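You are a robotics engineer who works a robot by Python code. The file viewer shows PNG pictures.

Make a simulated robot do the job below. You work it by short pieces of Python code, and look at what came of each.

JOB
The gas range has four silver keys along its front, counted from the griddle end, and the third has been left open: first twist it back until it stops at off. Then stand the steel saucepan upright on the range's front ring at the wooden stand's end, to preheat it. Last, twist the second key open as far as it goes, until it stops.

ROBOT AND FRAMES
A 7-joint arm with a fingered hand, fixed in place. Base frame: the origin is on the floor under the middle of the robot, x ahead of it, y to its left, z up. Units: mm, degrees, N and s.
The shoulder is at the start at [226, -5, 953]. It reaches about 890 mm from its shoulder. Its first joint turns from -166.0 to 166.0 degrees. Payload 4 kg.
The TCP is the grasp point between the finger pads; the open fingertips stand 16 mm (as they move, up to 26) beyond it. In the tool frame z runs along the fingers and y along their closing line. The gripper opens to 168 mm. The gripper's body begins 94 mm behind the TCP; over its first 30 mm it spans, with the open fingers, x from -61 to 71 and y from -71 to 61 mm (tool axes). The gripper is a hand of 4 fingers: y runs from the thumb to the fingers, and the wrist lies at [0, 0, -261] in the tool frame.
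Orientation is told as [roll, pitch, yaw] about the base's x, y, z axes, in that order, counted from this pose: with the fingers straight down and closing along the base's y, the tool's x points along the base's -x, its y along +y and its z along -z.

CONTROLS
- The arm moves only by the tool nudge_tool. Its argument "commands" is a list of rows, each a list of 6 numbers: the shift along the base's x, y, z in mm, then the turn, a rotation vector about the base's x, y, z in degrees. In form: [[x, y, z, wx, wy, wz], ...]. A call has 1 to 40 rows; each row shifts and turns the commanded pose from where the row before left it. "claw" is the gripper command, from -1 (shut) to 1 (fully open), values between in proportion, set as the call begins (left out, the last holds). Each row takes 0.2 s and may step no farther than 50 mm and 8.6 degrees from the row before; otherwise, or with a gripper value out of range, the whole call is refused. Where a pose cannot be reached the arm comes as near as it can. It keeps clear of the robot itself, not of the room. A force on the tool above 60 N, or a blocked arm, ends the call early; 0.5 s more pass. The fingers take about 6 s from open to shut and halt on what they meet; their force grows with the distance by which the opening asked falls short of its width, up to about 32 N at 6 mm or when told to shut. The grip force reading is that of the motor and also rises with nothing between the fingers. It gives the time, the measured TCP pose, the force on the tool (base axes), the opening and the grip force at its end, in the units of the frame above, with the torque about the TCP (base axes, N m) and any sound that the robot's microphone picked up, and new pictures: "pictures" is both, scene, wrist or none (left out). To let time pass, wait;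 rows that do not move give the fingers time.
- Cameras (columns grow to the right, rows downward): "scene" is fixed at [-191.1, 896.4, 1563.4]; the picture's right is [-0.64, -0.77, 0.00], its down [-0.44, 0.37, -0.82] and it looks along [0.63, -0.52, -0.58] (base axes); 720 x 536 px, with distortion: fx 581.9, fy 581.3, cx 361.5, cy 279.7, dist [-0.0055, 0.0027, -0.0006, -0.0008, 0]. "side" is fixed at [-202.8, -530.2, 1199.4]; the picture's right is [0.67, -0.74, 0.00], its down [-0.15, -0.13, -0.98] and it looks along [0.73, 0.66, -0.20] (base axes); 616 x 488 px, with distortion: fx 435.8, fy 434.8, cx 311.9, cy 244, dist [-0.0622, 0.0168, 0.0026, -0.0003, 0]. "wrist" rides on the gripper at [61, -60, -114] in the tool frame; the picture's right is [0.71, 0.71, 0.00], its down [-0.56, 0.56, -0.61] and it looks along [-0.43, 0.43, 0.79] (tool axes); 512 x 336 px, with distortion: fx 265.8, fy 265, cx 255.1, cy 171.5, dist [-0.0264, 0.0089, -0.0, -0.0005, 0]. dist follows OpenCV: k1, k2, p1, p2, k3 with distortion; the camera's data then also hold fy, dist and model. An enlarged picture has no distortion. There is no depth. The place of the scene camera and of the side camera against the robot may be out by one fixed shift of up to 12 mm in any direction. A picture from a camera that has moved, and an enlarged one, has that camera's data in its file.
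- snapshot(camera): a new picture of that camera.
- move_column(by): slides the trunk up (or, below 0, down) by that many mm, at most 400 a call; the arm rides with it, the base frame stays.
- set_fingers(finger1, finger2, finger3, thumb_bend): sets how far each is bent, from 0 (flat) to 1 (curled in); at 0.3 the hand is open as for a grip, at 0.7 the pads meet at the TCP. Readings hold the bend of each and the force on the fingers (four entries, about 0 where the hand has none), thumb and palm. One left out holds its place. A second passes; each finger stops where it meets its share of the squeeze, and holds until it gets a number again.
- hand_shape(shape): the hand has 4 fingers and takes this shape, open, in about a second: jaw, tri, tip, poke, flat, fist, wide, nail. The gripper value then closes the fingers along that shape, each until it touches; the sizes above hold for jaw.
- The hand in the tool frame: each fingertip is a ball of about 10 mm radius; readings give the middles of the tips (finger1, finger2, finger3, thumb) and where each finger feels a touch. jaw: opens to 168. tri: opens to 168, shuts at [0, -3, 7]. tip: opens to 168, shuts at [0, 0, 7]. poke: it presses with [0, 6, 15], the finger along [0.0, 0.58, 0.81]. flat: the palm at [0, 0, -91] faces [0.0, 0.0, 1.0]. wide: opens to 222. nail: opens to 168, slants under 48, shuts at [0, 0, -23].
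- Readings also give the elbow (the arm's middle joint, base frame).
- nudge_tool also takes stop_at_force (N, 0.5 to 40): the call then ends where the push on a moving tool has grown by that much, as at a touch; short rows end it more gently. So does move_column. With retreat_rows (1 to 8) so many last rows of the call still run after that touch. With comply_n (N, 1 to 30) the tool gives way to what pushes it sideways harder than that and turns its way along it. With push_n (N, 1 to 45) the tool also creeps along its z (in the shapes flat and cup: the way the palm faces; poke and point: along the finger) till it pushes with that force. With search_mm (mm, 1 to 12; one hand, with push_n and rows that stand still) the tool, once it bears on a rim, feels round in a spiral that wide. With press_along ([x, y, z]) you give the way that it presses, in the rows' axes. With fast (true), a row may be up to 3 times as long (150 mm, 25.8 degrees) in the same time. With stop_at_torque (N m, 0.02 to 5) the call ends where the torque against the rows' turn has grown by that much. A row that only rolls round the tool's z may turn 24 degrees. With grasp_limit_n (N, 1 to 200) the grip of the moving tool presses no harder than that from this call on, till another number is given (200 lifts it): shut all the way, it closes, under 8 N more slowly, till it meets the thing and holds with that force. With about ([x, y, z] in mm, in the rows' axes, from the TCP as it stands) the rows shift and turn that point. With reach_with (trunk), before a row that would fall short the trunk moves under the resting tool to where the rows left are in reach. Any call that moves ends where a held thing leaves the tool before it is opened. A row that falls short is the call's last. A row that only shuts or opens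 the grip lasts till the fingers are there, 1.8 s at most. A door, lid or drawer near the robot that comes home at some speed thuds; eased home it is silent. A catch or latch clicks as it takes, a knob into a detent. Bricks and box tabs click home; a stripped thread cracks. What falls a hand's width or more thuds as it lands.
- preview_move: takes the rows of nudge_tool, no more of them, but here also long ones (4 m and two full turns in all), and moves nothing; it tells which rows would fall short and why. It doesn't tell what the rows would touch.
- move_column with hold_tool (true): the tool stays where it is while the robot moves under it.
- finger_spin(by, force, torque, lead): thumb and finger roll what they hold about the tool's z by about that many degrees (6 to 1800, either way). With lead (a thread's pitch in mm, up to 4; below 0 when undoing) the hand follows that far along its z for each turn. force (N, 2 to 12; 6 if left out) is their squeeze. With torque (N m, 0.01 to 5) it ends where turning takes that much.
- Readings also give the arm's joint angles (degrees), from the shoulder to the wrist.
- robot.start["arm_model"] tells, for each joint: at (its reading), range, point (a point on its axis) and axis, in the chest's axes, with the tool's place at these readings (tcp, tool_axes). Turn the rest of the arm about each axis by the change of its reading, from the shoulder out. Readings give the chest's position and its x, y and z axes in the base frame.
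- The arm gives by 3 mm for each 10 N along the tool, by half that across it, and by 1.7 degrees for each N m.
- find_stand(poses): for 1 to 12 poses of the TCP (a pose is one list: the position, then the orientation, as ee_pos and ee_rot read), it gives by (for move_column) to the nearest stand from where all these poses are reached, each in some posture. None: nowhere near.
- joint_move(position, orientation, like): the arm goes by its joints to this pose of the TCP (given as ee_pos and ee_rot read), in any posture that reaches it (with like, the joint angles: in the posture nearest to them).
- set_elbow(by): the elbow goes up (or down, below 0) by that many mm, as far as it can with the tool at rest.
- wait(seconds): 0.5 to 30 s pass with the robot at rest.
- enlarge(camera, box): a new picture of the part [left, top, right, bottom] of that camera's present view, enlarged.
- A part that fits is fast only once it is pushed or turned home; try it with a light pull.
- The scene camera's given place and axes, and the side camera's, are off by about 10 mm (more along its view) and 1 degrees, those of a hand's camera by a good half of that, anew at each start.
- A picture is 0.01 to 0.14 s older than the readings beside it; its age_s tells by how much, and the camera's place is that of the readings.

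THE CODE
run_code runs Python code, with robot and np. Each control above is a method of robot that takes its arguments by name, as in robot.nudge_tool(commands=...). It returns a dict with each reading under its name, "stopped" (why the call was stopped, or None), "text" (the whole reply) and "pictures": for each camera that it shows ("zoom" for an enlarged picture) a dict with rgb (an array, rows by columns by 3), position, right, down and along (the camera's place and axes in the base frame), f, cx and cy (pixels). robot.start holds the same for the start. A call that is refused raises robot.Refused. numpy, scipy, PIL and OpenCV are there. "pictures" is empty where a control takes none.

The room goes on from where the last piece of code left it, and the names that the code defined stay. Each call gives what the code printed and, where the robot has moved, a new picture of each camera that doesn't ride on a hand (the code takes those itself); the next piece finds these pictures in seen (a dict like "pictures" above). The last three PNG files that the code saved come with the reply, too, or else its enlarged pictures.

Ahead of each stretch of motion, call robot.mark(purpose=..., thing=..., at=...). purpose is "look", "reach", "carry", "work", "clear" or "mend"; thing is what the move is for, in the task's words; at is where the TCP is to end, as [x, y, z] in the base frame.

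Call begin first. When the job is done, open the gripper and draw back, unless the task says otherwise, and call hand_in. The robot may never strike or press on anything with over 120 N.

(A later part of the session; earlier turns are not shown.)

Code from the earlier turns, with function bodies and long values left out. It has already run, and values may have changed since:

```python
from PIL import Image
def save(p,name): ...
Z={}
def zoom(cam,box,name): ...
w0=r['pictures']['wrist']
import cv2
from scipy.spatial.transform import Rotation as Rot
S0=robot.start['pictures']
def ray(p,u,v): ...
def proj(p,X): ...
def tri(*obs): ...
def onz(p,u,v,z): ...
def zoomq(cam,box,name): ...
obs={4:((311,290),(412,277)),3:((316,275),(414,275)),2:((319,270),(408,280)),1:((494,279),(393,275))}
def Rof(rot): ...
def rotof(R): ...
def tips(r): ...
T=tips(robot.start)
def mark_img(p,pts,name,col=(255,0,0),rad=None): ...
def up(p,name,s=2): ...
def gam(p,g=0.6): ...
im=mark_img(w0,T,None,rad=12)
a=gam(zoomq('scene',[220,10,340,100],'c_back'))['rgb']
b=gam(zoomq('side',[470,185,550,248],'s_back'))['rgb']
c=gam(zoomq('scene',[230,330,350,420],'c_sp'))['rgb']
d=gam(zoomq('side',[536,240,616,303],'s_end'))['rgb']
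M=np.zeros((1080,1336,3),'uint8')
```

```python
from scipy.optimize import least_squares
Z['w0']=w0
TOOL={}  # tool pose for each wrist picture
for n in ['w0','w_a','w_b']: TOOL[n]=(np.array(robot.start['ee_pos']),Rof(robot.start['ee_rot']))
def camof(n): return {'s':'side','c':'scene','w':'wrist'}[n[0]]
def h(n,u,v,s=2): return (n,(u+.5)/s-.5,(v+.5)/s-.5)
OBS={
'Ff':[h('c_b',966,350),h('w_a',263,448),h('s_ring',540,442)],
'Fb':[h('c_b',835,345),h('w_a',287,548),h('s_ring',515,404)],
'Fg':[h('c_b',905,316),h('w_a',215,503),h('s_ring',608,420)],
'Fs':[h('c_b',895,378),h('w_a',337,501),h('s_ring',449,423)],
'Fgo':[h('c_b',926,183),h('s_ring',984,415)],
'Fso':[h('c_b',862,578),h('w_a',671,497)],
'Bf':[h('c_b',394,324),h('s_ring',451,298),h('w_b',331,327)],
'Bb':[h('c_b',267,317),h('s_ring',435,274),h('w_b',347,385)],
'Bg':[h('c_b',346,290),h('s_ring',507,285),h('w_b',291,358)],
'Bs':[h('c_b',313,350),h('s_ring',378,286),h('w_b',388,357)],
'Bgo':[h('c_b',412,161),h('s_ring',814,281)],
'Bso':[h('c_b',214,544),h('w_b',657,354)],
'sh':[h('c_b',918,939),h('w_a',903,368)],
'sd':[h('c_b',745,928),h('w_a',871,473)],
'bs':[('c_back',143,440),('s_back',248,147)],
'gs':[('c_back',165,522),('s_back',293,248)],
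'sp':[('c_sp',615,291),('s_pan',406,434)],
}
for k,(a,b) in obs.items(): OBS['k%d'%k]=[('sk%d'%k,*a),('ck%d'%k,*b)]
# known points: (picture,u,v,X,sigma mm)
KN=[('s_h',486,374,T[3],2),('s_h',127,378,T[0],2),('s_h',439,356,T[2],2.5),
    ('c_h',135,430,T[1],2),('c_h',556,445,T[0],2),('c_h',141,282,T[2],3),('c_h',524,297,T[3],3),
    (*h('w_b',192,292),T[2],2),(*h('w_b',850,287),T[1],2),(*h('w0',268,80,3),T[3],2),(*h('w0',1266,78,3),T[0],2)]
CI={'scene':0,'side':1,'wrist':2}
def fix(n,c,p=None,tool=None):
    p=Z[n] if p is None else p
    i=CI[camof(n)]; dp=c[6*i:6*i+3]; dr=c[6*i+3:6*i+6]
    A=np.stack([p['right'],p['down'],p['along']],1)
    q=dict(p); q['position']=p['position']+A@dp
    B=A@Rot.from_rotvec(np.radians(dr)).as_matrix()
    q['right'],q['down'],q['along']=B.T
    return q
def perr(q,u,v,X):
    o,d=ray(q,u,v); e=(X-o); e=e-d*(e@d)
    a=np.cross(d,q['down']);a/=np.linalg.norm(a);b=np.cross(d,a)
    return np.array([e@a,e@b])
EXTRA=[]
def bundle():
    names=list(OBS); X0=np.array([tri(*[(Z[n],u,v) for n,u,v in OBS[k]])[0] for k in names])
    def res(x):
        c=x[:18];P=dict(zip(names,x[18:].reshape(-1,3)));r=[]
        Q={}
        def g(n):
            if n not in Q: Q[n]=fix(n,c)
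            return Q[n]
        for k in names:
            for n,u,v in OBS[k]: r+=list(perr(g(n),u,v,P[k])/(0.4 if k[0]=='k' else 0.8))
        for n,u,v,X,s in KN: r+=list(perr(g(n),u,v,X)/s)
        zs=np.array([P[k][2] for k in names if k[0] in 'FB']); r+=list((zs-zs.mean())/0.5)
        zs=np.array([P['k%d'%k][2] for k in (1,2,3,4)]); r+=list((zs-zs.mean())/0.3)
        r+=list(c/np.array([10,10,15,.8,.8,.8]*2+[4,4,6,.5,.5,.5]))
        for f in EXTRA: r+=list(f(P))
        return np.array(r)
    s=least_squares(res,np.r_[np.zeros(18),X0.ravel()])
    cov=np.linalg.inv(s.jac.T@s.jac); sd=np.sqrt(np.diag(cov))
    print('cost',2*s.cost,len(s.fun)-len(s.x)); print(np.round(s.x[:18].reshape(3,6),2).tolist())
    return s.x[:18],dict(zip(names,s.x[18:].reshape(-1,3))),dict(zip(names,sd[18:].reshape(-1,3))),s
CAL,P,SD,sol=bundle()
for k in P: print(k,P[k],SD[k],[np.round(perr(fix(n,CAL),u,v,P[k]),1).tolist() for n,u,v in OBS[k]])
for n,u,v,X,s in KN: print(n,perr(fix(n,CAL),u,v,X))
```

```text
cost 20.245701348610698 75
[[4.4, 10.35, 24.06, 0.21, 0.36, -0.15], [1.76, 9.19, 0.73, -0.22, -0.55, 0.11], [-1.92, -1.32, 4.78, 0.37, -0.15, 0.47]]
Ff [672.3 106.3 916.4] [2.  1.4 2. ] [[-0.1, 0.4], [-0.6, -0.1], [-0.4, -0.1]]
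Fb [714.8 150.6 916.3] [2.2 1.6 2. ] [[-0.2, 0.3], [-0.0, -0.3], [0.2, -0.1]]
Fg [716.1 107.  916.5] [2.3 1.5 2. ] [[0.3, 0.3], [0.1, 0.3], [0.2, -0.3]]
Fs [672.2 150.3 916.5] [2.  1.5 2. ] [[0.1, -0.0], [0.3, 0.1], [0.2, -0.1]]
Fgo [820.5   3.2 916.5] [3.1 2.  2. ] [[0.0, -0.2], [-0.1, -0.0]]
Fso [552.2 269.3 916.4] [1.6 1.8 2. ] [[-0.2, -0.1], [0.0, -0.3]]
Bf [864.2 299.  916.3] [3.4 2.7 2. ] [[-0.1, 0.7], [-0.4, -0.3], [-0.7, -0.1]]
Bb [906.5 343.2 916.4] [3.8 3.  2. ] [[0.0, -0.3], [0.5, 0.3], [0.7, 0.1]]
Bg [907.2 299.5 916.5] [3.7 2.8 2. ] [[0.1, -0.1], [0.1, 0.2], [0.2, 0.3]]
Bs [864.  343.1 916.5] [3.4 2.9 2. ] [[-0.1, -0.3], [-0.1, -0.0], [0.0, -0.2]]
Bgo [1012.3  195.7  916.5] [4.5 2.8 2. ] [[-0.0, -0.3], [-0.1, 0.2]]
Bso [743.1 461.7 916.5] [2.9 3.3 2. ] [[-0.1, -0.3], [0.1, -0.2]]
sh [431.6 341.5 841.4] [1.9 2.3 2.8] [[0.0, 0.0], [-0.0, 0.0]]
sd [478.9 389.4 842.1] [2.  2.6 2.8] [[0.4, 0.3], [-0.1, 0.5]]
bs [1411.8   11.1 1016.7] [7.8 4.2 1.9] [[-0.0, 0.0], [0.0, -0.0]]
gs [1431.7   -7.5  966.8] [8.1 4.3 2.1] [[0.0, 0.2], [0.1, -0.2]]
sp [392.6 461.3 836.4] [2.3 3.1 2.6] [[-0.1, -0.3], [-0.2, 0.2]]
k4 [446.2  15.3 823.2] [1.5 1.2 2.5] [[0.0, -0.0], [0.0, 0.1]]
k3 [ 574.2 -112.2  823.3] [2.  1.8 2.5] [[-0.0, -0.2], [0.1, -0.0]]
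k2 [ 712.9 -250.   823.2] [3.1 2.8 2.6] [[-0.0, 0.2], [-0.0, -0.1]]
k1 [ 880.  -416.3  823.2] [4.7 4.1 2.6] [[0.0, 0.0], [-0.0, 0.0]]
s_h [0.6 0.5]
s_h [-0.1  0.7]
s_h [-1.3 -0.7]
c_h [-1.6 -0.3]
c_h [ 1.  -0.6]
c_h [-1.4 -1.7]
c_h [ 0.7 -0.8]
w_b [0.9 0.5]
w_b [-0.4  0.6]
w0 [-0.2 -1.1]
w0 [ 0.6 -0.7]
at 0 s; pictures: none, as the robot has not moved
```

```python
def C(n): return fix(n,CAL)
def fitpan():
    rimc=[(33,262),(50,207),(100,155),(170,117),(250,99),(310,102),(360,126),(383,175),(370,222),(320,272),(250,313),(180,335),(120,335),(70,317),(42,292)]
    rims=[(139,154),(170,139),(230,128),(300,122),(370,123),(422,138),(390,155),(330,165),(260,170),(190,168)]
    def res(x):
        th=np.linspace(0,2*np.pi,1500); Cc=np.c_[x[0]+x[3]*np.cos(th),x[1]+x[3]*np.sin(th),np.full_like(th,x[2])]
        r=[]
        for n,pts in(('c_pan',rimc),('s_pan',rims)):
            uv=proj(C(n),Cc)
            for p in pts: r.append(np.min(np.linalg.norm(uv-p,axis=1)))
        return r
    s=least_squares(res,[500,800,920,85],diff_step=1e-3);print(s.x,s.fun);return s.x
PAN=fitpan()
print('handle end',tri((C('c_sp'),205,160),(C('s_pan'),283,189)))
print('handle root',tri((C('c_pan'),385,210),(C('s_pan'),287,198)))
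nn=np.array([np.cos(np.radians(45.15)),np.sin(np.radians(45.15)),0]); tt=np.array([nn[1],-nn[0],0]); ez=np.array([0,0,1.])
def onplane(p,u,v,X0,N):
    o,d=ray(p,u,v);return o+d*((X0-o)@N)/(d@N)
def loc(X,X0): return np.array([(X-X0)@nn,(X-X0)@tt,(X-X0)[2]])
for uv in [(335,245),(412,243),(405,317),(330,314)]: print(loc(onplane(C('ck2'),*uv,P['k2'],tt),P['k2']))
for uv in [(277,275),(354,275),(316,260),(316,291)]: print(loc(onplane(C('sk3'),*uv,P['k3'],nn),P['k3']))
print('nut',loc(onplane(C('sk1'),985-616,703-488,P['k1'],tt),P['k1']))
print('top rail',loc(onplane(C('c_b'),1392/2,668/2,P['Fso'],tt),P['k3']))
```

```text
[522.6 808.6 932.6  90.2] [0.2 0.5 0.8 0.8 0.2 0.3 0.8 0.5 1.9 1.7 1.  1.9 0.8 1.6 0.3 0.6 0.4 0.3 1.1 0.9 1.2 0.2 0.2 0.1 1.2]
handle end (array([398.1, 581.5, 952.1]), [0.7, 0.7])
handle root (array([480.2, 731.4, 913.1]), [0.4, 0.4])
[13.8  0.   6.4]
[0.2 0.  7.5]
[-0.2  0.  -7.3]
[13.2  0.  -7.4]
[-0.  -6.9  0.3]
[-0.   6.7  0. ]
[-0.  -0.1  3. ]
[-0.   0.1 -2.8]
nut [33.2 -0.  -0.7]
top rail [  36.1 -284.6   62.3]
at 0 s; pictures: none, as the robot has not moved
```

```python
AM=robot.start['arm_model']
def fk(q,chest=np.array([-0.4,-0.1,1033.])):
    R=np.eye(3);t=np.zeros(3);pts=[]
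    for i in range(7):
        p=np.array(AM['point'][i]);a=np.array(AM['axis'][i]);a=a/np.linalg.norm(a)
        pts.append(R@p+t+chest)
        Ri=Rot.from_rotvec(a*np.radians(q[i]-AM['at'][i])).as_matrix()
        t=R@(p-Ri@p)+t;R=R@Ri
    return R@np.array(AM['tcp'])+t+chest,R@np.array(AM['tool_axes']).T,np.array(pts)
LO,HI=np.array(AM['range']).T
def ik(pos,R,q0,chest=np.array([-0.4,-0.1,1033.]),q1=None):
    q0=np.clip(q0,LO+.01,HI-.01)
    def f(q):
        p,Rr,_=fk(q,chest)
        r=np.r_[p-pos,5*np.degrees(Rot.from_matrix(Rr@R.T).as_rotvec()),0.005*(q-q0)]
        return r if q1 is None else np.r_[r,q[0]-q1]
    s=least_squares(f,q0,bounds=(LO,HI));return s.x,np.linalg.norm(s.fun[:6])
def frame(z,y):
    z=z/np.linalg.norm(z);y=y-z*(y@z);y/=np.linalg.norm(y);return np.stack([np.cross(y,z),y,z],1)
def rows_from(poses):
    return [list(map(float,np.r_[b[0]-a[0],np.degrees(Rot.from_matrix(b[1]@a[1].T).as_rotvec())])) for a,b in zip(poses[:-1],poses[1:])]
def slerp(Ra,Rb,s): return Rot.from_rotvec(s*Rot.from_matrix(Rb@Ra.T).as_rotvec()).as_matrix()@Ra
def bez(pts,s):
    pts=[np.array(p,float) for p in pts]
    while len(pts)>1: pts=[(1-s)*a+s*b for a,b in zip(pts[:-1],pts[1:])]
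    return pts[0]
def ease(n):
    v=np.minimum(1,np.minimum(np.arange(1,n+1),np.arange(n,0,-1))/3.); return np.r_[0,np.cumsum(v)/v.sum()]
p0=np.array(robot.start['ee_pos']);Rs=Rof(robot.start['ee_rot'])
RK=frame(nn,ez)
pre=P['k3']-nn*70
ctrl=[p0,p0-nn*150+tt*120+ez*0,pre-nn*70+ez*60,pre]
poses=[(bez(ctrl,s),slerp(Rs,RK,s)) for s in ease(22)]
rows=rows_from(poses)
q=np.array(robot.start['joint angles'])
for p,R in poses:
    q,e=ik(p,R,q);print(p,loc(p,P['k3']),q,round(e,1))
print(robot.preview_move(commands=rows)['text'])
for q1 in (0,30,60,90,120,150): print(q1,*ik(P['k3'],RK,q,q1=q1))
print(robot.find_stand(poses=[list(pre)+list(rotof(RK)),list(P['k3'])+list(rotof(RK)),list(P['k3'])+list(rotof(frame(nn,tt)))])['text'])
```

```text
[ 506.7  100.5 1151.4] [ 103.2 -197.8  328.1] [  1.8 -22.4   0.1  73.2  -0.5 106.7 -68.9] 0.0
[ 505.7   91.  1151.2] [  95.8 -191.9  327.9] [  3.5 -23.5  -1.5  75.1   3.7 105.4 -73.1] 0.0
[ 503.7   72.4 1149.4] [  81.2 -180.2  326.1] [  7.3 -26.6  -4.1  78.3  14.5 103.1 -83. ] 0.0
[ 500.8   45.4 1143.8] [  60.  -163.1  320.5] [  12.9  -32.7   -5.7   81.    38.1  100.5 -104. ] 0.0
[ 498.2   19.6 1134.9] [  39.9 -146.8  311.6] [  16.7  -35.3   -3.6   80.    68.3  100.6 -133.3] 0.0
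[ 495.9   -4.9 1123. ] [  20.9 -131.2  299.7] [   1.4   -1.4   -2.5   82.4   84.   106.5 -165.4] 0.0
[ 493.8  -28.  1108.6] [   3.  -116.3  285.3] [   1.8    6.8   -0.5   82.5   84.   110.9 -172. ] 14.9
[ 492.1  -49.8 1091.9] [ -13.6 -102.2  268.6] [  10.2    0.7    1.4   82.    84.   114.1 -172. ] 36.5
[ 490.8  -70.  1073.3] [-28.8 -88.9 250. ] [  15.4   -2.5    3.7   81.1   84.   115.  -172. ] 60.0
[ 489.9  -88.6 1053.2] [-42.7 -76.4 229.9] [  18.8   -4.     6.6   79.8   84.   115.  -172. ] 86.2
[ 489.4 -105.6 1031.9] [-55.1 -64.7 208.6] [  21.4   -4.6   10.2   78.    84.   115.  -172. ] 113.2
[ 489.5 -120.9 1009.9] [-65.9 -53.9 186.5] [  22.8   -3.8   14.5   75.7   84.   115.  -172. ] 140.1
[ 490.  -134.3  987.3] [-75. -44. 164.] [ -59.7  101.6   51.5   33.3   65.8  115.  -172. ] 137.4
[ 491.1 -145.9  964.7] [-82.5 -35.1 141.4] [ -59.4  102.3   56.1   29.8   66.8  115.  -172. ] 158.7
[ 492.8 -155.6  942.4] [-88.1 -27.1 119.1] [ -58.6  102.6   60.4   26.5   68.1  115.  -172. ] 179.8
[ 495.2 -163.1  920.6] [-91.8 -20.1  97.3] [ -57.8  102.5   64.7   23.1   69.6  115.  -172. ] 200.9
[ 498.2 -168.6  899.9] [-93.6 -14.   76.6] [ -57.6  102.6   69.    19.1   71.7  115.  -172. ] 221.9
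[ 502.  -171.9  880.5] [-93.3  -9.1  57.2] [ -59.   103.7   73.9   13.6   75.   115.  -172. ] 242.8
[ 506.4 -173.   862.8] [-90.8  -5.1  39.4] [ -66.2  108.7   81.2    2.    82.1  115.  -172. ] 263.5
[ 511.7 -171.7  847.1] [-86.2  -2.3  23.8] [ -63.4  106.    82.6    2.    84.   115.  -172. ] 283.8
[ 517.8 -168.   833.8] [-79.3  -0.6  10.5] [ -60.2  103.2   84.     2.    84.   115.  -172. ] 304.6
[ 522.4 -164.2  826.5] [-73.4  -0.1   3.2] [ -58.5  101.6   84.8    2.    84.   115.  -172. ] 318.7
[ 524.8 -161.8  823.3] [-70.  -0.   0.] [ -57.8  100.9   85.2    2.    84.   115.  -172. ] 325.8
would fall short: row 9, 10, 11, 12, 13, 14, 15, 16, 17, 18, 19, 20, 21, 22 (row 9: joint 5, 6 at its end (1 is at the shoulder); short by 20.0 mm and 5.0 degrees; no clear posture reaches the last pose from here; it does with the tool turned by [-11.0, 11.0, 0.0] degrees about the base axes; with reach_with the robot looks for a place from which the rows are in reach)
fingertips at the last pose, as now bent (base frame): [[464.0, -91.0, 824.0], [530.0, -157.0, 917.0], [596.0, -222.0, 824.0], [530.0, -157.0, 731.0]]
0 [ -50.4   85.8   83.     2.    84.   115.  -165.1] 327.1103880011341
30 [ -46.9   82.2   83.4    2.    84.   115.  -165.5] 327.79647856042226
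60 [ -43.3   78.5   83.7    2.    84.   115.  -165.8] 328.789896206476
90 [ -39.5   74.5   84.1    2.    84.   115.  -166. ] 330.12291226547416
120 [ -35.5   70.2   84.5    2.    84.   115.  -166.2] 331.85353089478934
150 [ -31.1   65.3   84.8    2.    84.   115.  -166.2] 334.091933110468
solution.py:74: UserWarning: Gimbal lock detected. Setting third angle to zero since it is not possible to uniquely determine all angles.
by: None
at 0 s; pictures: scene, side
```

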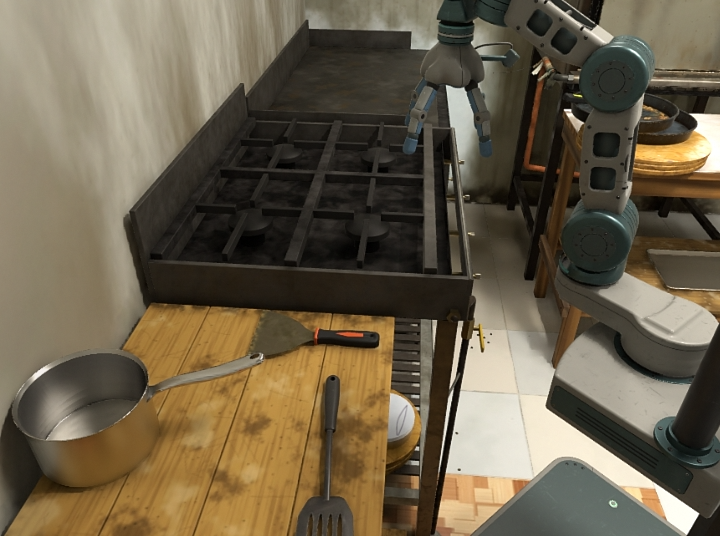

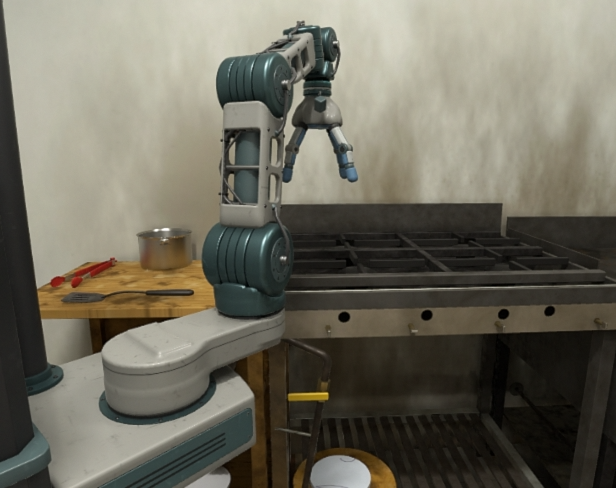

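```python
AX=np.array(AM['axis']);AX/=np.linalg.norm(AX,axis=1)[:,None];PT=np.array(AM['point']);TA=Rot.from_matrix(np.array(AM['tool_axes']).T).as_matrix();TC=np.array(AM['tcp'])
KK=[np.array([[0,-a[2],a[1]],[a[2],0,-a[0]],[-a[1],a[0],0]]) for a in AX];K2=[k@k for k in KK];I3=np.eye(3)
def fk(q,cz=1033.,jac=False):
    R=I3;t=np.array([-0.4,-0.1,cz]);pts=[];ax=[];d=np.radians(np.array(q)-AM['at'])
    for i in range(7):
        pts.append(R@PT[i]+t);ax.append(R@AX[i])
        Ri=I3+np.sin(d[i])*KK[i]+(1-np.cos(d[i]))*K2[i]
        t=R@(PT[i]-Ri@PT[i])+t;R=R@Ri
    p=R@TC+t;pts=np.array(pts);ax=np.array(ax)
    if jac: return p,R@TA,pts,np.vstack([np.cross(ax,p-pts).T*np.pi/180,5*ax.T])
    return p,R@TA,pts
def ik(pos,R,q0,cz=1033.,q1=None,it=60):
    q=np.clip(np.array(q0,float),LO,HI)
    if q1 is not None:q[0]=q1
    for k in range(it):
        p,Rr,_,J=fk(q,cz,True)
        e=np.r_[pos-p,5*np.degrees(cv2.Rodrigues(R@Rr.T)[0].ravel())]
        if np.linalg.norm(e)<0.05:break
        if q1 is not None:J[:,0]=0
        for _ in range(3):
            dq=J.T@np.linalg.solve(J@J.T+0.05*np.eye(6),e)
            bad=((q<=LO)&(dq<0))|((q>=HI)&(dq>0))
            if not bad.any():break
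            J[:,bad]=0
        dq*=min(1,25/max(1e-9,np.abs(dq).max()));q=np.clip(q+dq,LO,HI)
    return q,np.linalg.norm(e)
rng=np.random.default_rng(0)
def iks(pos,R,cz,q1,n=5):
    out=[]
    for _ in range(n):
        sh=fk([q1,0,0,0,0,0,0],cz)[2][1];w=pos-R[:,2]*261-sh
        q2=(-np.degrees(np.arctan2(w[1],w[0]))-q1+180)%360-180
        q,e=ik(pos,R,[q1,q2,rng.uniform(0,80),rng.uniform(40,130),rng.uniform(-60,60),rng.uniform(-80,80),rng.uniform(-150,150)],cz,q1,40)
        if e<0.5 and not any(np.abs(q-o).max()<3 for o in out):out.append(q)
    return out
for cz in (1100,1033,930,830,730):
    for q1 in (40,70,100,130,160):
        print(cz,q1,iks(P['k3'],RK,cz,q1),iks(P['k2'],RK,cz,q1))
```

```text
1100 40 [] []
1100 70 [] []
1100 100 [array([100. , -68.4, 103.5,  50.3, -84. , -11.9, -63.1])] []
1100 130 [] []
1100 160 [] []
1033 40 [] []
1033 70 [] []
1033 100 [] []
1033 130 [] []
1033 160 [] []
930 40 [] []
930 70 [] []
930 100 [] []
930 130 [array([130. , -99.8,  80.5,  48.5, -78.5,  -9.2, -38.1])] []
930 160 [] []
830 40 [] []
830 70 [] []
830 100 [array([100. , -68.5,  47.2,  96.9, -82.1, -10.8, -53.3])] []
830 130 [array([130. , -99.8,  63.8,  58.3, -77.5,  -7.7, -31.2])] []
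830 160 [] []
730 40 [] []
730 70 [] []
730 100 [array([100. , -68.6,  33.3,  93.5, -79.2,  -8. , -36. ])] []
730 130 [array([130. , -99.9,  53.9,  53. , -75.9,  -4.2, -16.4])] []
730 160 [] []
at 0 s; pictures: none, as the robot has not moved
```

```python
Z['c0']=S0['scene'];Z['s0']=S0['side']
for uv,z in [((540,297),0),((560,368),0),((530,279),0),((512,208),0)]:
    X=onz(C('c0'),*uv,z);print(uv,X,loc(X,P['k3']))
for z in (700,750,800,850):
    X=onz(C('c0'),563,110,z);X2=onz(C('c0'),580,172,z);print(z,X,X2)
def Rz(a): return Rot.from_rotvec([0,0,np.radians(a)]).as_matrix()
def Rax(ax,a): return Rot.from_rotvec(np.radians(a)*np.array(ax)/np.linalg.norm(ax)).as_matrix()
for yaw in (6,9,12,16,20):
  for cz in (900,830,760,690):
    o=[]
    for q1 in (30,45,60,70,80,90):
        s=iks(P['k2'],Rz(-yaw)@RK,cz,q1,3)
        if s:o.append(np.round(s[0]).astype(int).tolist())
    print(yaw,cz,o)
save(zoomq('scene',[480,30,720,400],'c_tab'),'a.png')
```

```text
(540, 297) [  893.1 -1062.1     0. ] [-448.5  896.  -823.3]
(560, 368) [ 569.3 -742.5    0. ] [-450.3  441.  -823.3]
(530, 279) [ 1007.7 -1143.2     0. ] [-425.1 1034.5 -823.3]
(512, 208) [ 1503.  -1641.5     0. ] [-429.2 1737.1 -823.3]
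700 [ 1168.1 -1397.3   700. ] [ 754.3 -889.2  700. ]
750 [ 1087.8 -1261.6   750. ] [ 698.5 -783.8  750. ]
800 [ 1007.5 -1126.    800. ] [ 642.8 -678.3  800. ]
850 [ 927.1 -990.4  850. ] [ 587.  -572.9  850. ]
6 900 [[70, -28, 78, 47, -83, -5, -35], [80, -41, 87, 25, -79, -4, -22]]
6 830 [[70, -28, 67, 53, -83, -4, -29], [80, -41, 74, 37, -79, -4, -20]]
6 760 [[70, -28, 59, 50, -82, -3, -19], [80, -41, 68, 32, -79, -2, -10]]
6 690 [[70, -28, 58, 35, -81, 0, -3]]
9 900 [[70, -28, 73, 59, -81, -8, -41], [80, -41, 78, 46, -78, -8, -33]]
9 830 [[60, -14, 59, 70, -83, -5, -39], [70, -28, 62, 63, -80, -7, -34], [80, -41, 67, 52, -77, -7, -28], [90, -54, 77, 30, -73, -5, -16]]
9 760 [[60, -15, 51, 68, -83, -4, -28], [70, -28, 54, 61, -79, -5, -25], [80, -41, 59, 50, -76, -5, -18], [90, -54, 73, 20, -73, -1, -3]]
9 690 [[60, -15, 46, 59, -82, -2, -15], [70, -28, 50, 52, -78, -2, -11], [80, -41, 57, 36, -75, -1, -3]]
12 900 [[60, -15, 67, 73, -82, -9, -50], [70, -28, 69, 67, -79, -11, -45], [80, -42, 73, 57, -76, -12, -39], [90, -54, 80, 41, -72, -11, -29]]
12 830 [[60, -15, 56, 77, -81, -8, -42], [70, -29, 58, 71, -78, -10, -38], [80, -42, 62, 62, -74, -10, -32], [90, -54, 68, 48, -71, -9, -24]]
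12 760 [[60, -15, 47, 76, -80, -6, -32], [70, -29, 49, 70, -76, -7, -28], [80, -42, 54, 60, -73, -8, -23], [90, -54, 61, 45, -70, -6, -15]]
12 690 [[60, -15, 41, 68, -79, -4, -19], [70, -29, 44, 62, -75, -4, -16], [80, -42, 50, 51, -72, -4, -10], [90, -54, 61, 29, -69, 0, 0]]
16 900 [[60, -15, 63, 82, -80, -13, -54], [70, -29, 65, 76, -77, -16, -50], [80, -43, 68, 68, -73, -17, -43], [90, -55, 73, 56, -69, -16, -36]]
16 830 [[45, 6, 51, 89, -83, -8, -49], [60, -16, 52, 86, -79, -12, -46], [70, -29, 54, 80, -75, -14, -42], [80, -43, 57, 72, -71, -15, -37], [90, -55, 62, 61, -68, -14, -30]]
16 760 [[45, 6, 41, 87, -82, -6, -38], [60, -16, 42, 84, -77, -10, -35], [70, -29, 44, 79, -73, -11, -32], [80, -43, 48, 71, -69, -11, -27], [90, -55, 54, 59, -66, -10, -21]]
16 690 [[45, 6, 35, 81, -81, -4, -25], [60, -16, 36, 78, -75, -7, -23], [70, -30, 38, 73, -71, -7, -20], [80, -43, 43, 64, -67, -7, -15], [90, -55, 50, 51, -64, -5, -9]]
20 900 [[45, 5, 60, 93, -83, -13, -61], [60, -16, 60, 89, -79, -18, -58], [70, -30, 62, 84, -75, -21, -53], [80, -44, 64, 76, -71, -22, -47], [90, -56, 68, 66, -66, -21, -40]]
20 830 [[45, 5, 47, 96, -81, -12, -53], [70, -30, 50, 88, -72, -18, -45], [80, -44, 53, 80, -68, -19, -39], [90, -57, 57, 70, -64, -18, -33]]
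20 760 [[30, 26, 39, 92, -84, -6, -41], [45, 5, 37, 95, -79, -10, -41], [60, -17, 38, 92, -73, -14, -38], [70, -31, 40, 87, -69, -15, -34], [80, -44, 44, 79, -65, -15, -30], [90, -57, 48, 69, -61, -14, -24]]
20 690 [[30, 26, 32, 85, -83, -4, -27], [45, 5, 30, 89, -77, -7, -28], [60, -17, 31, 86, -70, -10, -25], [70, -31, 33, 81, -66, -10, -22], [80, -44, 37, 74, -62, -10, -18], [90, -57, 43, 63, -59, -8, -14]]
at 0 s; pictures: a.png
```

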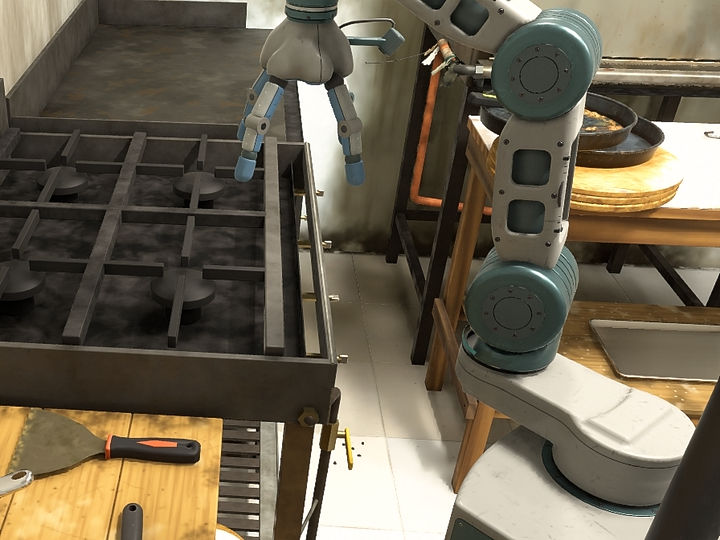

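```python
import warnings;warnings.filterwarnings('ignore')
def pose6(p,R): return [float(x) for x in np.r_[p,rotof(R)]]
for key in ('k3','k2'):
  for yaw in (0,3,6,10,14):
    R=Rz(-yaw)@RK
    out=[]
    for pd in (0,40):
        ps=[pose6(P[key]-R[:,2]*pd,R),pose6(P[key],R),pose6(P[key],Rax(R[:,2],100)@R)]
        out.append(robot.find_stand(poses=ps)['text'])
    print(key,yaw,out)
for yaw in (0,4,8):
  R=Rz(-yaw)@RK
  for cz in (1033,950,870,800):
    o=[]
    for q1 in (90,100,110,120,130):
        s=iks(P['k3']-R[:,2]*40,R,cz,q1,3)
        if s:o.append(np.round(s[0]).astype(int).tolist())
    print(yaw,cz,o)
print(robot.preview_move(commands=rows[:3]))
```

```text
k3 0 ['by: 0.0', 'by: 0.0']
k3 3 ['by: 0.0', 'by: 0.0']
k3 6 ['by: 0.0', 'by: 0.0']
k3 10 ['by: 0.0', 'by: 0.0']
k3 14 ['by: 0.0', 'by: 0.0']
k2 0 ['by: None', 'by: None']
k2 3 ['by: -200.0', 'by: None']
k2 6 ['by: -100.0', 'by: -100.0']
k2 10 ['by: 0.0', 'by: 0.0']
k2 14 ['by: 0.0', 'by: 0.0']
0 1033 []
0 950 [[130, -95, 82, 52, -83, -7, -44]]
0 870 [[120, -85, 61, 77, -84, -7, -48], [130, -95, 67, 63, -83, -6, -40]]
0 800 [[110, -74, 46, 91, -84, -6, -46], [120, -85, 51, 79, -83, -6, -39], [130, -95, 58, 64, -82, -5, -32]]
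4 1033 [[120, -85, 89, 62, -83, -12, -61], [130, -95, 96, 44, -81, -11, -49]]
4 950 [[120, -85, 72, 79, -83, -12, -60], [130, -95, 76, 66, -81, -11, -51]]
4 870 [[110, -75, 53, 98, -83, -12, -60], [120, -85, 57, 87, -82, -11, -53], [130, -95, 62, 75, -80, -10, -46]]
4 800 [[100, -63, 38, 109, -83, -10, -56], [110, -75, 42, 99, -81, -10, -50], [120, -85, 46, 88, -80, -10, -44], [130, -95, 52, 76, -79, -9, -37]]
8 1033 [[120, -86, 86, 72, -83, -18, -67], [130, -96, 90, 59, -80, -16, -57]]
8 950 [[120, -86, 69, 87, -82, -17, -65], [130, -96, 72, 76, -80, -16, -57]]
8 870 [[110, -76, 50, 105, -82, -17, -64], [120, -86, 54, 95, -80, -16, -57], [130, -96, 58, 84, -78, -15, -50]]
8 800 [[90, -51, 31, 123, -84, -12, -64], [100, -64, 34, 115, -81, -14, -58], [110, -76, 38, 106, -79, -15, -53], [120, -86, 42, 96, -77, -14, -47], [130, -96, 47, 86, -76, -13, -41]]
{'stopped': None, 'text': 'every row is in reach\nfingertips at the last pose, as now bent (base frame): [[408.0, 53.0, 1132.0], [506.0, 138.0, 1151.0], [594.0, 41.0, 1143.0], [496.0, -45.0, 1123.0]]', 'every row is in reach': '', 'fingertips at the last pose, as now bent (base frame)': [[408.0, 53.0, 1132.0], [506.0, 138.0, 1151.0], [594.0, 41.0, 1143.0], [496.0, -45.0, 1123.0]], 'pictures': {}}
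at 0 s; pictures: scene, side
```

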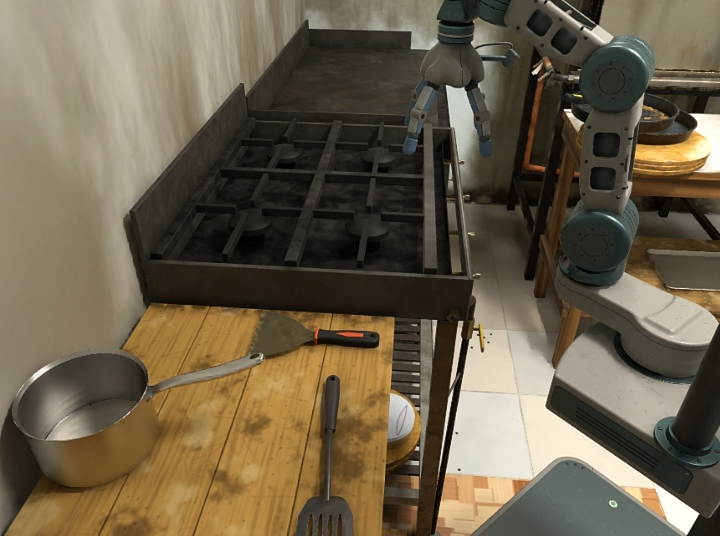

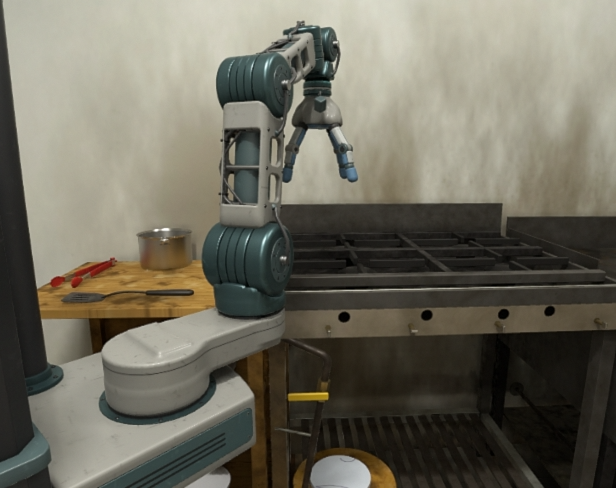

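```python
R3=Rz(-4)@RK
pre=P['k3']-R3[:,2]*45
DZ=220
qs=np.array(robot.start['joint angles'])
qe,e=ik(pre+ez*DZ,R3,[112,-75,42,99,-81,-10,-50],1033,112);print(qe,e)
poses=[]
for s in ease(20):
    q=qs+(qe-qs)*s;p,R,pts=fk(q);poses.append((p,R));print(p,loc(p,P['k3']),np.round(R[:,2],2),pts[3],pts[4])
poses[0]=(p0,Rs)
rows=rows_from(poses);print(np.max([np.linalg.norm(r[:3]) for r in rows]),np.max([np.linalg.norm(r[3:]) for r in rows]))
print(robot.preview_move(commands=rows)['text'])
poses2=[(p0+(pre+ez*DZ-p0)*s,R) for s,(p,R) in zip(ease(20),poses)]
print(robot.preview_move(commands=rows_from(poses2))['text'])
q=qs
for p,R in poses2:
    q,e=ik(p,R,q);print(q,round(e,1))
```

```text
[112.  -76.1  44.2  97.7 -81.9 -10.2 -51.2] 0.004353701031796367
[ 505.9  100.6 1151.8] [ 102.7 -198.5  328.5] [-0.  0. -1.] [ 259.1    7.3 1295.3] [ 438.7   75.2 1390.9]
[ 517.1   93.2 1145.4] [ 105.4 -185.3  322.1] [ 0. -0. -1.] [ 262.5    2.1 1294.8] [ 445.4   67.3 1386.1]
[ 538.2   78.7 1132.4] [ 110.  -160.1  309.1] [ 0.1  0.  -1. ] [ 268.9   -8.8 1293.5] [ 457.7   50.9 1376.1]
[ 566.1   57.6 1112.7] [ 114.7 -125.5  289.4] [ 0.1  0.  -1. ] [ 277.   -26.  1291.3] [ 473.7   24.6 1360.5]
[ 589.2   37.9 1092.6] [117.  -95.2 269.3] [ 0.1  0.  -1. ] [ 283.3  -43.9 1288.5] [ 486.6   -3.4 1344.1]
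[ 607.5   19.9 1072.6] [117.2 -69.5 249.3] [ 0.2  0.1 -1. ] [ 287.8  -62.4 1285.3] [ 496.1  -32.6 1326.9]
[ 621.     3.8 1053. ] [115.3 -48.6 229.7] [ 0.2  0.1 -1. ] [ 290.3  -81.2 1281.7] [ 502.3  -62.8 1309.2]
[ 630.   -10.1 1034.3] [111.7 -32.4 211. ] [ 0.2  0.2 -1. ] [ 290.9 -100.3 1277.5] [ 504.9  -93.5 1290.8]
[ 634.5  -21.9 1017.3] [106.6 -20.9 194. ] [ 0.3  0.2 -0.9] [ 289.5 -119.4 1273. ] [ 504.  -124.3 1271.9]
[ 635.2  -31.6 1002.6] [100.2 -13.6 179.2] [ 0.3  0.3 -0.9] [ 286.3 -138.3 1267.9] [ 499.6 -154.9 1252.6]
[632.4 -39.5 990.7] [ 92.6  -9.9 167.4] [ 0.3  0.4 -0.9] [ 281.1 -156.7 1262.5] [ 491.8 -184.8 1233. ]
[626.9 -46.1 982.3] [ 84.   -9.2 159. ] [ 0.3  0.5 -0.8] [ 274.2 -174.5 1256.6] [ 480.6 -213.7 1213. ]
[619.2 -52.  977.8] [ 74.4 -10.6 154.4] [ 0.4  0.6 -0.8] [ 265.5 -191.6 1250.3] [ 466.1 -241.2 1192.8]
[609.9 -57.8 977.3] [ 63.8 -13.  154. ] [ 0.4  0.6 -0.7] [ 255.2 -207.7 1243.6] [ 448.7 -267.  1172.5]
[599.6 -64.5 981. ] [ 51.8 -15.6 157.7] [ 0.5  0.7 -0.6] [ 243.3 -222.7 1236.6] [ 428.5 -290.7 1152.1]
[588.7 -73.  988.5] [ 38.1 -17.3 165.2] [ 0.5  0.7 -0.5] [ 230.1 -236.5 1229.1] [ 405.7 -312.1 1131.7]
[577.5 -84.2 999.4] [ 22.2 -17.4 176.1] [ 0.6  0.7 -0.4] [ 215.7 -248.8 1221.3] [ 380.6 -330.9 1111.4]
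[ 565.8  -99.  1012.8] [  3.5 -15.2 189.5] [ 0.6  0.7 -0.2] [ 200.1 -259.7 1213.2] [ 353.6 -346.9 1091.2]
[ 553.6 -118.1 1027.9] [-18.6 -10.5 204.6] [ 0.7  0.7 -0.1] [ 183.7 -268.9 1204.7] [ 325.  -359.8 1071.3]
[ 544.9 -133.4 1038.2] [-35.7  -5.9 214.9] [ 0.7  0.7 -0. ] [ 172.3 -274.2 1198.9] [ 305.2 -366.7 1058.1]
[ 540.3 -141.8 1043.3] [-44.9  -3.1 220. ] [0.8 0.7 0. ] [ 166.5 -276.5 1195.9] [ 295.1 -369.6 1051.6]
40.09596253394518 9.644145971650127
every row is in reach
fingertips at the last pose, as now bent (base frame): [[484.0, -67.0, 1044.0], [545.0, -137.0, 1137.0], [606.0, -207.0, 1044.0], [545.0, -137.0, 951.0]]
would fall short: row 12, 13, 14, 15, 16, 17, 18, 19, 20 (row 12: joint 4, 5, 6 at its end (1 is at the shoulder); short by 10.0 mm and 5.0 degrees; another posture of the arm reaches the last pose; with reach_with the robot looks for a place from which the rows are in reach)
fingertips at the last pose, as now bent (base frame): [[484.0, -68.0, 1044.0], [546.0, -138.0, 1137.0], [607.0, -208.0, 1044.0], [546.0, -138.0, 951.0]]
[  1.8 -22.4   0.1  73.2  -0.4 106.7 -69. ] 0.0
[  2.4 -22.4  -1.1  74.9  -1.4 105.3 -68.7] 0.0
[  3.6 -22.3  -3.4  78.4  -4.  102.3 -67.7] 0.0
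[  5.7 -22.5  -6.7  83.3  -5.8  98.1 -68.2] 0.0
[  9.4 -25.9  -9.4  87.5  -1.6  93.8 -73.2] 0.0
[ 23.  -47.3  -7.7  87.4  16.8  89.6 -84.2] 0.0
[ 66.  -96.7  16.6  59.6  32.1  90.3 -93.3] 0.0
[  83.2 -110.8   30.2   40.1   45.4   94.3 -109.1] 0.0
[  92.5 -116.    39.3   25.9   54.3   98.8 -120.8] 0.0
[  98.4 -117.5   46.6   14.3   61.2  103.9 -129.7] 0.0
[ 102.1 -116.8   52.9    4.5   67.2  109.4 -136.7] 0.0
[ 103.  -113.7   55.6    2.    78.9  114.4 -148.8] 0.0
[ 103.6 -112.8   56.     2.    84.   115.  -151.8] 23.9
[ 103.3 -111.4   55.6    2.    84.   115.  -149. ] 56.3
[ 103.  -109.9   55.1    2.    84.   115.  -145.4] 89.9
[ 102.6 -108.3   54.4    2.    84.   115.  -141.1] 124.2
[ 102.2 -106.5   53.5    2.    84.   115.  -135.9] 158.7
[ 101.7 -104.5   52.5    2.    84.   115.  -130. ] 193.1
[ 101.1 -102.2   51.4    2.    84.   115.  -123.2] 227.1
[ 100.6 -100.5   50.5    2.    84.   115.  -118.3] 249.2
[ 100.4  -99.6   50.1    2.    84.   115.  -115.6] 260.0
at 0 s; pictures: scene, side
```

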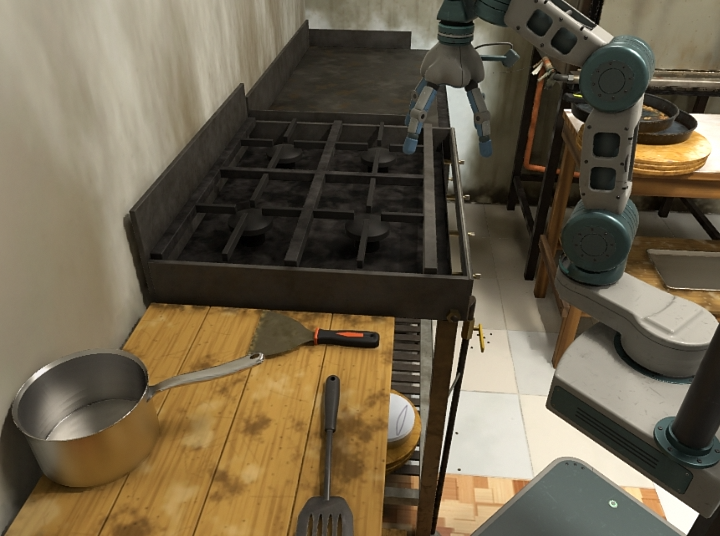

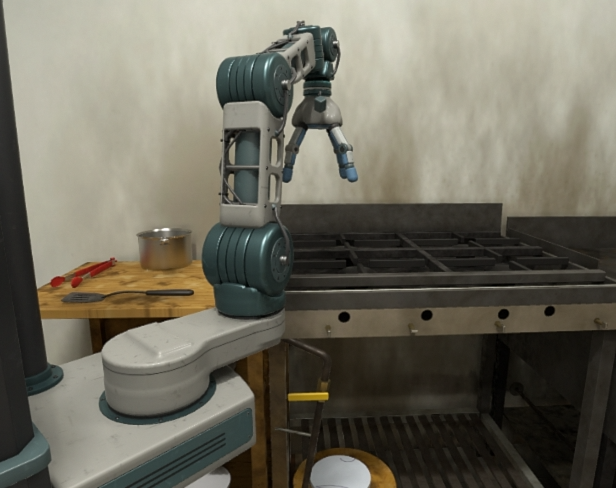

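```python
def plan(qa,qb,posf,N=22,w=0.02,cz=1033.,Rf=None,wr=0.,ss=None):
    ss=ease(N) if ss is None else ss
    ds=np.diff(ss);Q=qa+np.outer(ss,qb-qa);n=len(ss)-2
    def f(x):
        Qq=np.vstack([qa,x.reshape(n,7),qb]);r=[(np.diff(Qq,axis=0)/np.sqrt(ds*N)[:,None]).ravel()]
        for s,q in zip(ss[1:-1],Qq[1:-1]):
            p,R,_=fk(q,cz);r.append(w*(p-posf(s)))
            if Rf is not None:r.append(wr*np.degrees(cv2.Rodrigues(R@Rf(s).T)[0].ravel()))
        return np.concatenate(r)
    s=least_squares(f,np.clip(Q[1:-1],LO+.1,HI-.1).ravel(),bounds=(np.tile(LO,n),np.tile(HI,n)),max_nfev=15)
    return np.vstack([qa,s.x.reshape(n,7),qb])
Q=plan(qs,qe,lambda s:p0+(pre+ez*DZ-p0)*s,N=24,w=0.05)
poses=[fk(q)[:2] for q in Q];poses[0]=(p0,Rs);poses[-1]=(pre+ez*DZ,R3)
HP=np.array([[134,0,0],[-134,0,0],[0,103,16],[0,-103,16],[90,-90,-140]])
for q,(p,R) in zip(Q,poses):print(q,p,(p+HP@R.T)[:,2].min().round())
rows=rows_from(poses);print(np.max([np.linalg.norm(r[:3]) for r in rows]),np.max([np.linalg.norm(r[3:]) for r in rows]))
print(robot.preview_move(commands=rows)['text'])
```

```text
[  1.8 -22.5   0.   73.2   0.1 106.8 -69.4] [ 506.7  100.5 1151.4] 1135.0
[  3.4 -23.8  -0.1  73.8  -1.5 105.6 -69.1] [ 509.5   95.9 1149.6] 1133.0
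[  6.5 -26.3  -0.4  75.1  -4.8 103.2 -68.6] [ 516.3   87.1 1145.4] 1129.0
[ 11.4 -30.   -0.7  76.9  -9.6  99.5 -67.7] [ 525.1   74.8 1139.1] 1122.0
[ 16.4 -33.6  -1.   78.7 -14.5  95.7 -66.9] [ 532.5   63.3 1132.8] 1116.0
[ 21.5 -37.1  -1.1  80.3 -19.3  91.7 -66.1] [ 538.7   52.4 1126.4] 1105.0
[ 26.8 -40.3  -0.9  81.9 -24.1  87.4 -65.3] [ 543.8   41.7 1120. ] 1093.0
[ 32.2 -43.3  -0.6  83.3 -28.7  83.  -64.4] [ 547.7   31.4 1113.4] 1082.0
[ 37.8 -46.   -0.   84.6 -33.3  78.2 -63.6] [ 550.6   21.2 1107. ] 1070.0
[ 43.5 -48.6   0.9  85.8 -37.7  73.3 -62.8] [ 552.5   11.1 1100.5] 1059.0
[ 49.1 -50.9   2.1  86.8 -42.   68.1 -62. ] [ 553.5    1.2 1094.3] 1048.0
[ 54.8 -53.    3.7  87.8 -46.   62.7 -61.1] [ 553.8   -8.6 1088.3] 1037.0
[ 60.5 -54.9   5.5  88.6 -49.9  57.1 -60.3] [ 553.5  -18.5 1082.6] 1028.0
[ 66.1 -56.7   7.8  89.4 -53.6  51.3 -59.5] [ 552.7  -28.3 1077.3] 1019.0
[ 71.6 -58.4  10.4  90.2 -57.   45.5 -58.6] [ 551.7  -38.2 1072.5] 1013.0
[ 76.9 -60.1  13.3  91.  -60.3  39.5 -57.8] [ 550.6  -48.1 1068.3] 1001.0
[ 82.  -61.7  16.5  91.8 -63.4  33.4 -57. ] [ 549.4  -58.3 1064.6] 990.0
[ 86.9 -63.4  20.   92.6 -66.3  27.2 -56.2] [ 548.2  -68.6 1061.5] 979.0
[ 91.7 -65.2  23.8  93.4 -69.   21.1 -55.3] [ 547.1  -79.1 1058.8] 970.0
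[ 96.1 -67.1  27.7  94.2 -71.7  14.8 -54.5] [ 546.   -90.1 1056.4] 962.0
[100.4 -69.1  31.7  95.1 -74.3   8.6 -53.7] [ 544.9 -101.5 1054. ] 955.0
[104.4 -71.3  35.9  95.9 -76.8   2.4 -52.9] [ 543.7 -113.5 1051.3] 949.0
[108.3 -73.6  40.1  96.8 -79.4  -3.9 -52. ] [ 542.3 -126.8 1048. ] 945.0
[110.8 -75.3  42.8  97.4 -81.1  -8.1 -51.5] [ 541.  -136.5 1045.1] 942.0
[112.  -76.1  44.2  97.7 -81.9 -10.2 -51.2] [ 540.3 -141.8 1043.3] 940.0
16.358027846792297 8.781188262608554
every row is in reach
fingertips at the last pose, as now bent (base frame): [[484.0, -67.0, 1044.0], [545.0, -137.0, 1137.0], [606.0, -207.0, 1044.0], [545.0, -137.0, 951.0]]
at 0 s; pictures: scene, side
```

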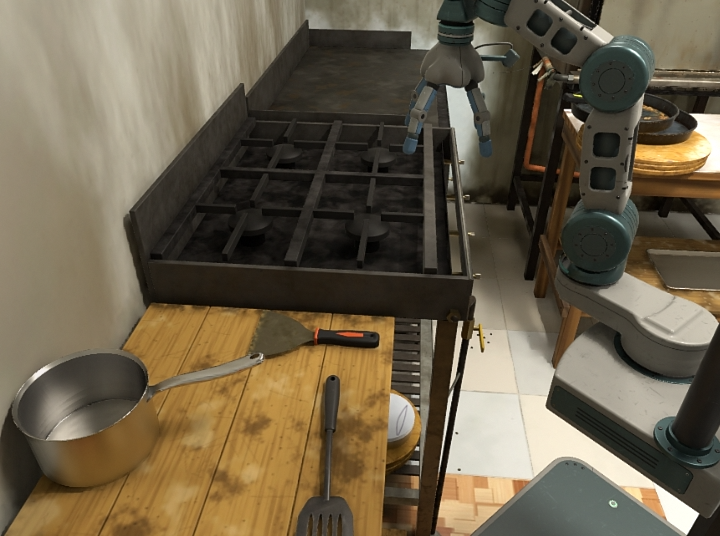

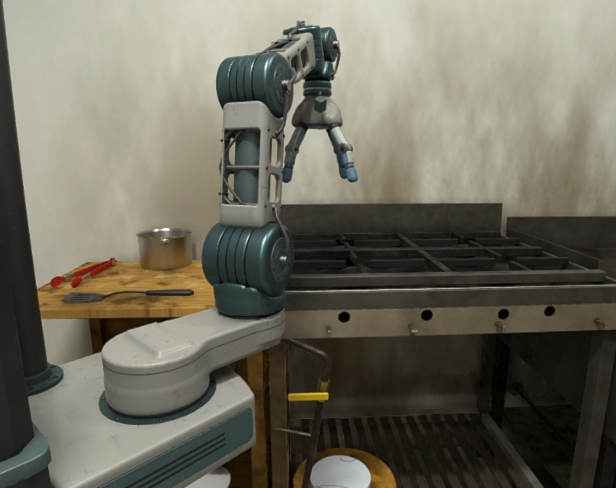

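```python
def resample(poses,mm=30.,deg=7.5,N=None):
    rr=rows_from(poses);L=np.r_[0,np.cumsum([max(np.linalg.norm(r[:3])/mm,np.linalg.norm(r[3:])/deg,1e-6) for r in rr])]
    N=int(np.ceil(L[-1]))+2 if N is None else N;out=[]
    for s in ease(N)*L[-1]:
        i=min(np.searchsorted(L,s,side='right')-1,len(poses)-2);f=(s-L[i])/(L[i+1]-L[i])
        out.append((poses[i][0]*(1-f)+poses[i+1][0]*f,slerp(poses[i][1],poses[i+1][1],f)))
    return out
def claw(mm): return float(np.clip(-1+2*mm/168.,-1,1))
def cur(r): return np.array(r['ee_pos'],float),Rof(r['ee_rot'])
def L3(p): return [round(float(x),1) for x in p]
rows=rows_from(resample(poses));print(len(rows))
pv=robot.preview_move(commands=rows)['text'];print(pv)
if pv.startswith('every'):
    robot.mark(purpose='reach',thing='third key',at=L3(P['k3']))
    r=robot.hand_shape(shape='tip');print(r['fingertips'])
    r=robot.nudge_tool(commands=rows,claw=claw(34));print(r['text'])
```

```text
19
every row is in reach
fingertips at the last pose, as now bent (base frame): [[484.0, -67.0, 1044.0], [545.0, -137.0, 1137.0], [606.0, -207.0, 1044.0], [545.0, -137.0, 951.0]]
[[121.2, 0.2, -9.7], [1.0, 93.2, 6.8], [-120.8, 0.1, -10.2], [-0.1, -93.3, 7.0]]
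clock: 5.8
ee_pos: [540.2, -141.8, 1044.7]
ee_rot: [90.1, -0.1, -48.5]
force: [-0.6, 0.4, -0.3]
wrist_torque: [0.0, 0.02, 0.01]
opening: 33.8
grip_force: 0.1
shape: tip
bend: [0.04, 0.62, 0.04, 0.62]
finger forces: [0.0, 0.1, 0.0, 0.0, 0.1, 0.0]
fingertips: [[125.2, -0.2, -12.5], [-0.2, 26.6, 7.3], [-124.8, 0.2, -13.0], [0.5, -25.5, 6.7]]
joint angles: [104.7, -67.5, 41.5, 104.4, -83.6, -9.4, -55.3]
elbow: [177.9, -279.9, 1206.3]
joints allow a turn about the tool's z of: [230.0, -130.0]
trunk travel left (down, up): [-517.0, 73.0]
chest position: [-0.7, -0.3, 1033.1]
chest axes: [[1.0, 0.0, 0.0004], [0.0, 1.0, 0.0001], [-0.0004, -0.0001, 1.0]]
at 6 s; pictures: scene, side
```

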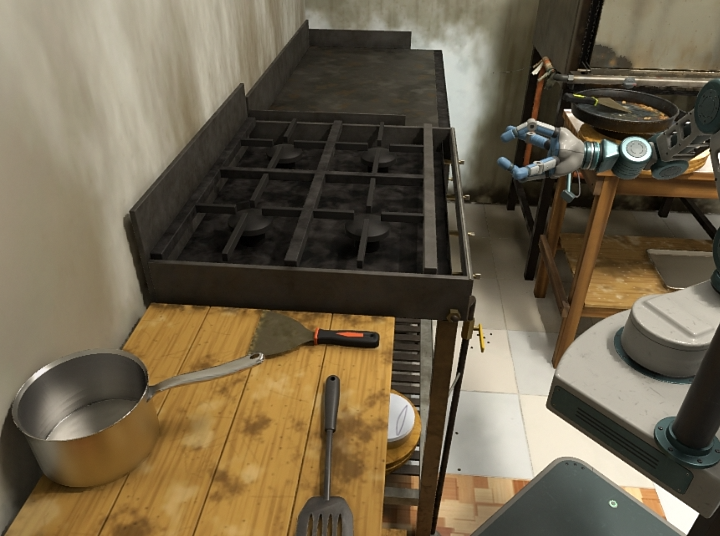

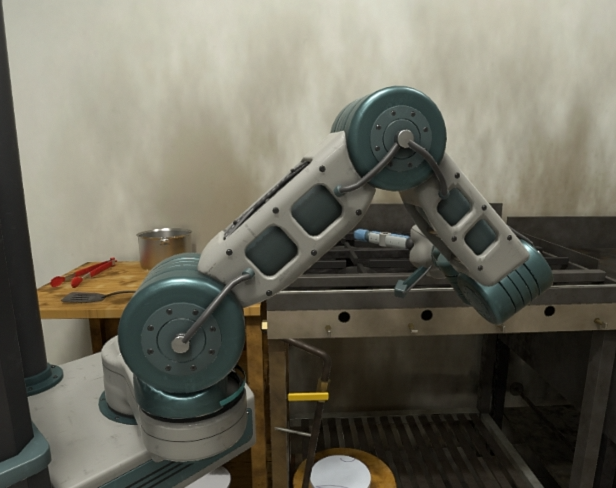

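```python
r1=r
Z['w1']=robot.snapshot(camera='wrist')['pictures']['wrist']
T1=tips(r)
im=mark_img(gam(C('w1')),T1,None,rad=11);q=dict(C('w1'));q['rgb']=im;im=mark_img(q,[P[k] for k in P if k[0] in 'FBk'],None,col=(0,255,0))
Image.fromarray(im).resize((1536,1008),Image.BICUBIC).save('a.png')
zoomq('scene',[480,110,620,215],'c_h1');im=mark_img(C('c_h1'),T1,None,rad=11);Image.fromarray(im).resize((1440,1080),Image.BICUBIC).save('b.png')
zoomq('side',[340,210,450,300],'s_h1');im=mark_img(C('s_h1'),T1,'c.png',rad=11)
```

```text
at 6 s; pictures: a.png, b.png, c.png
```

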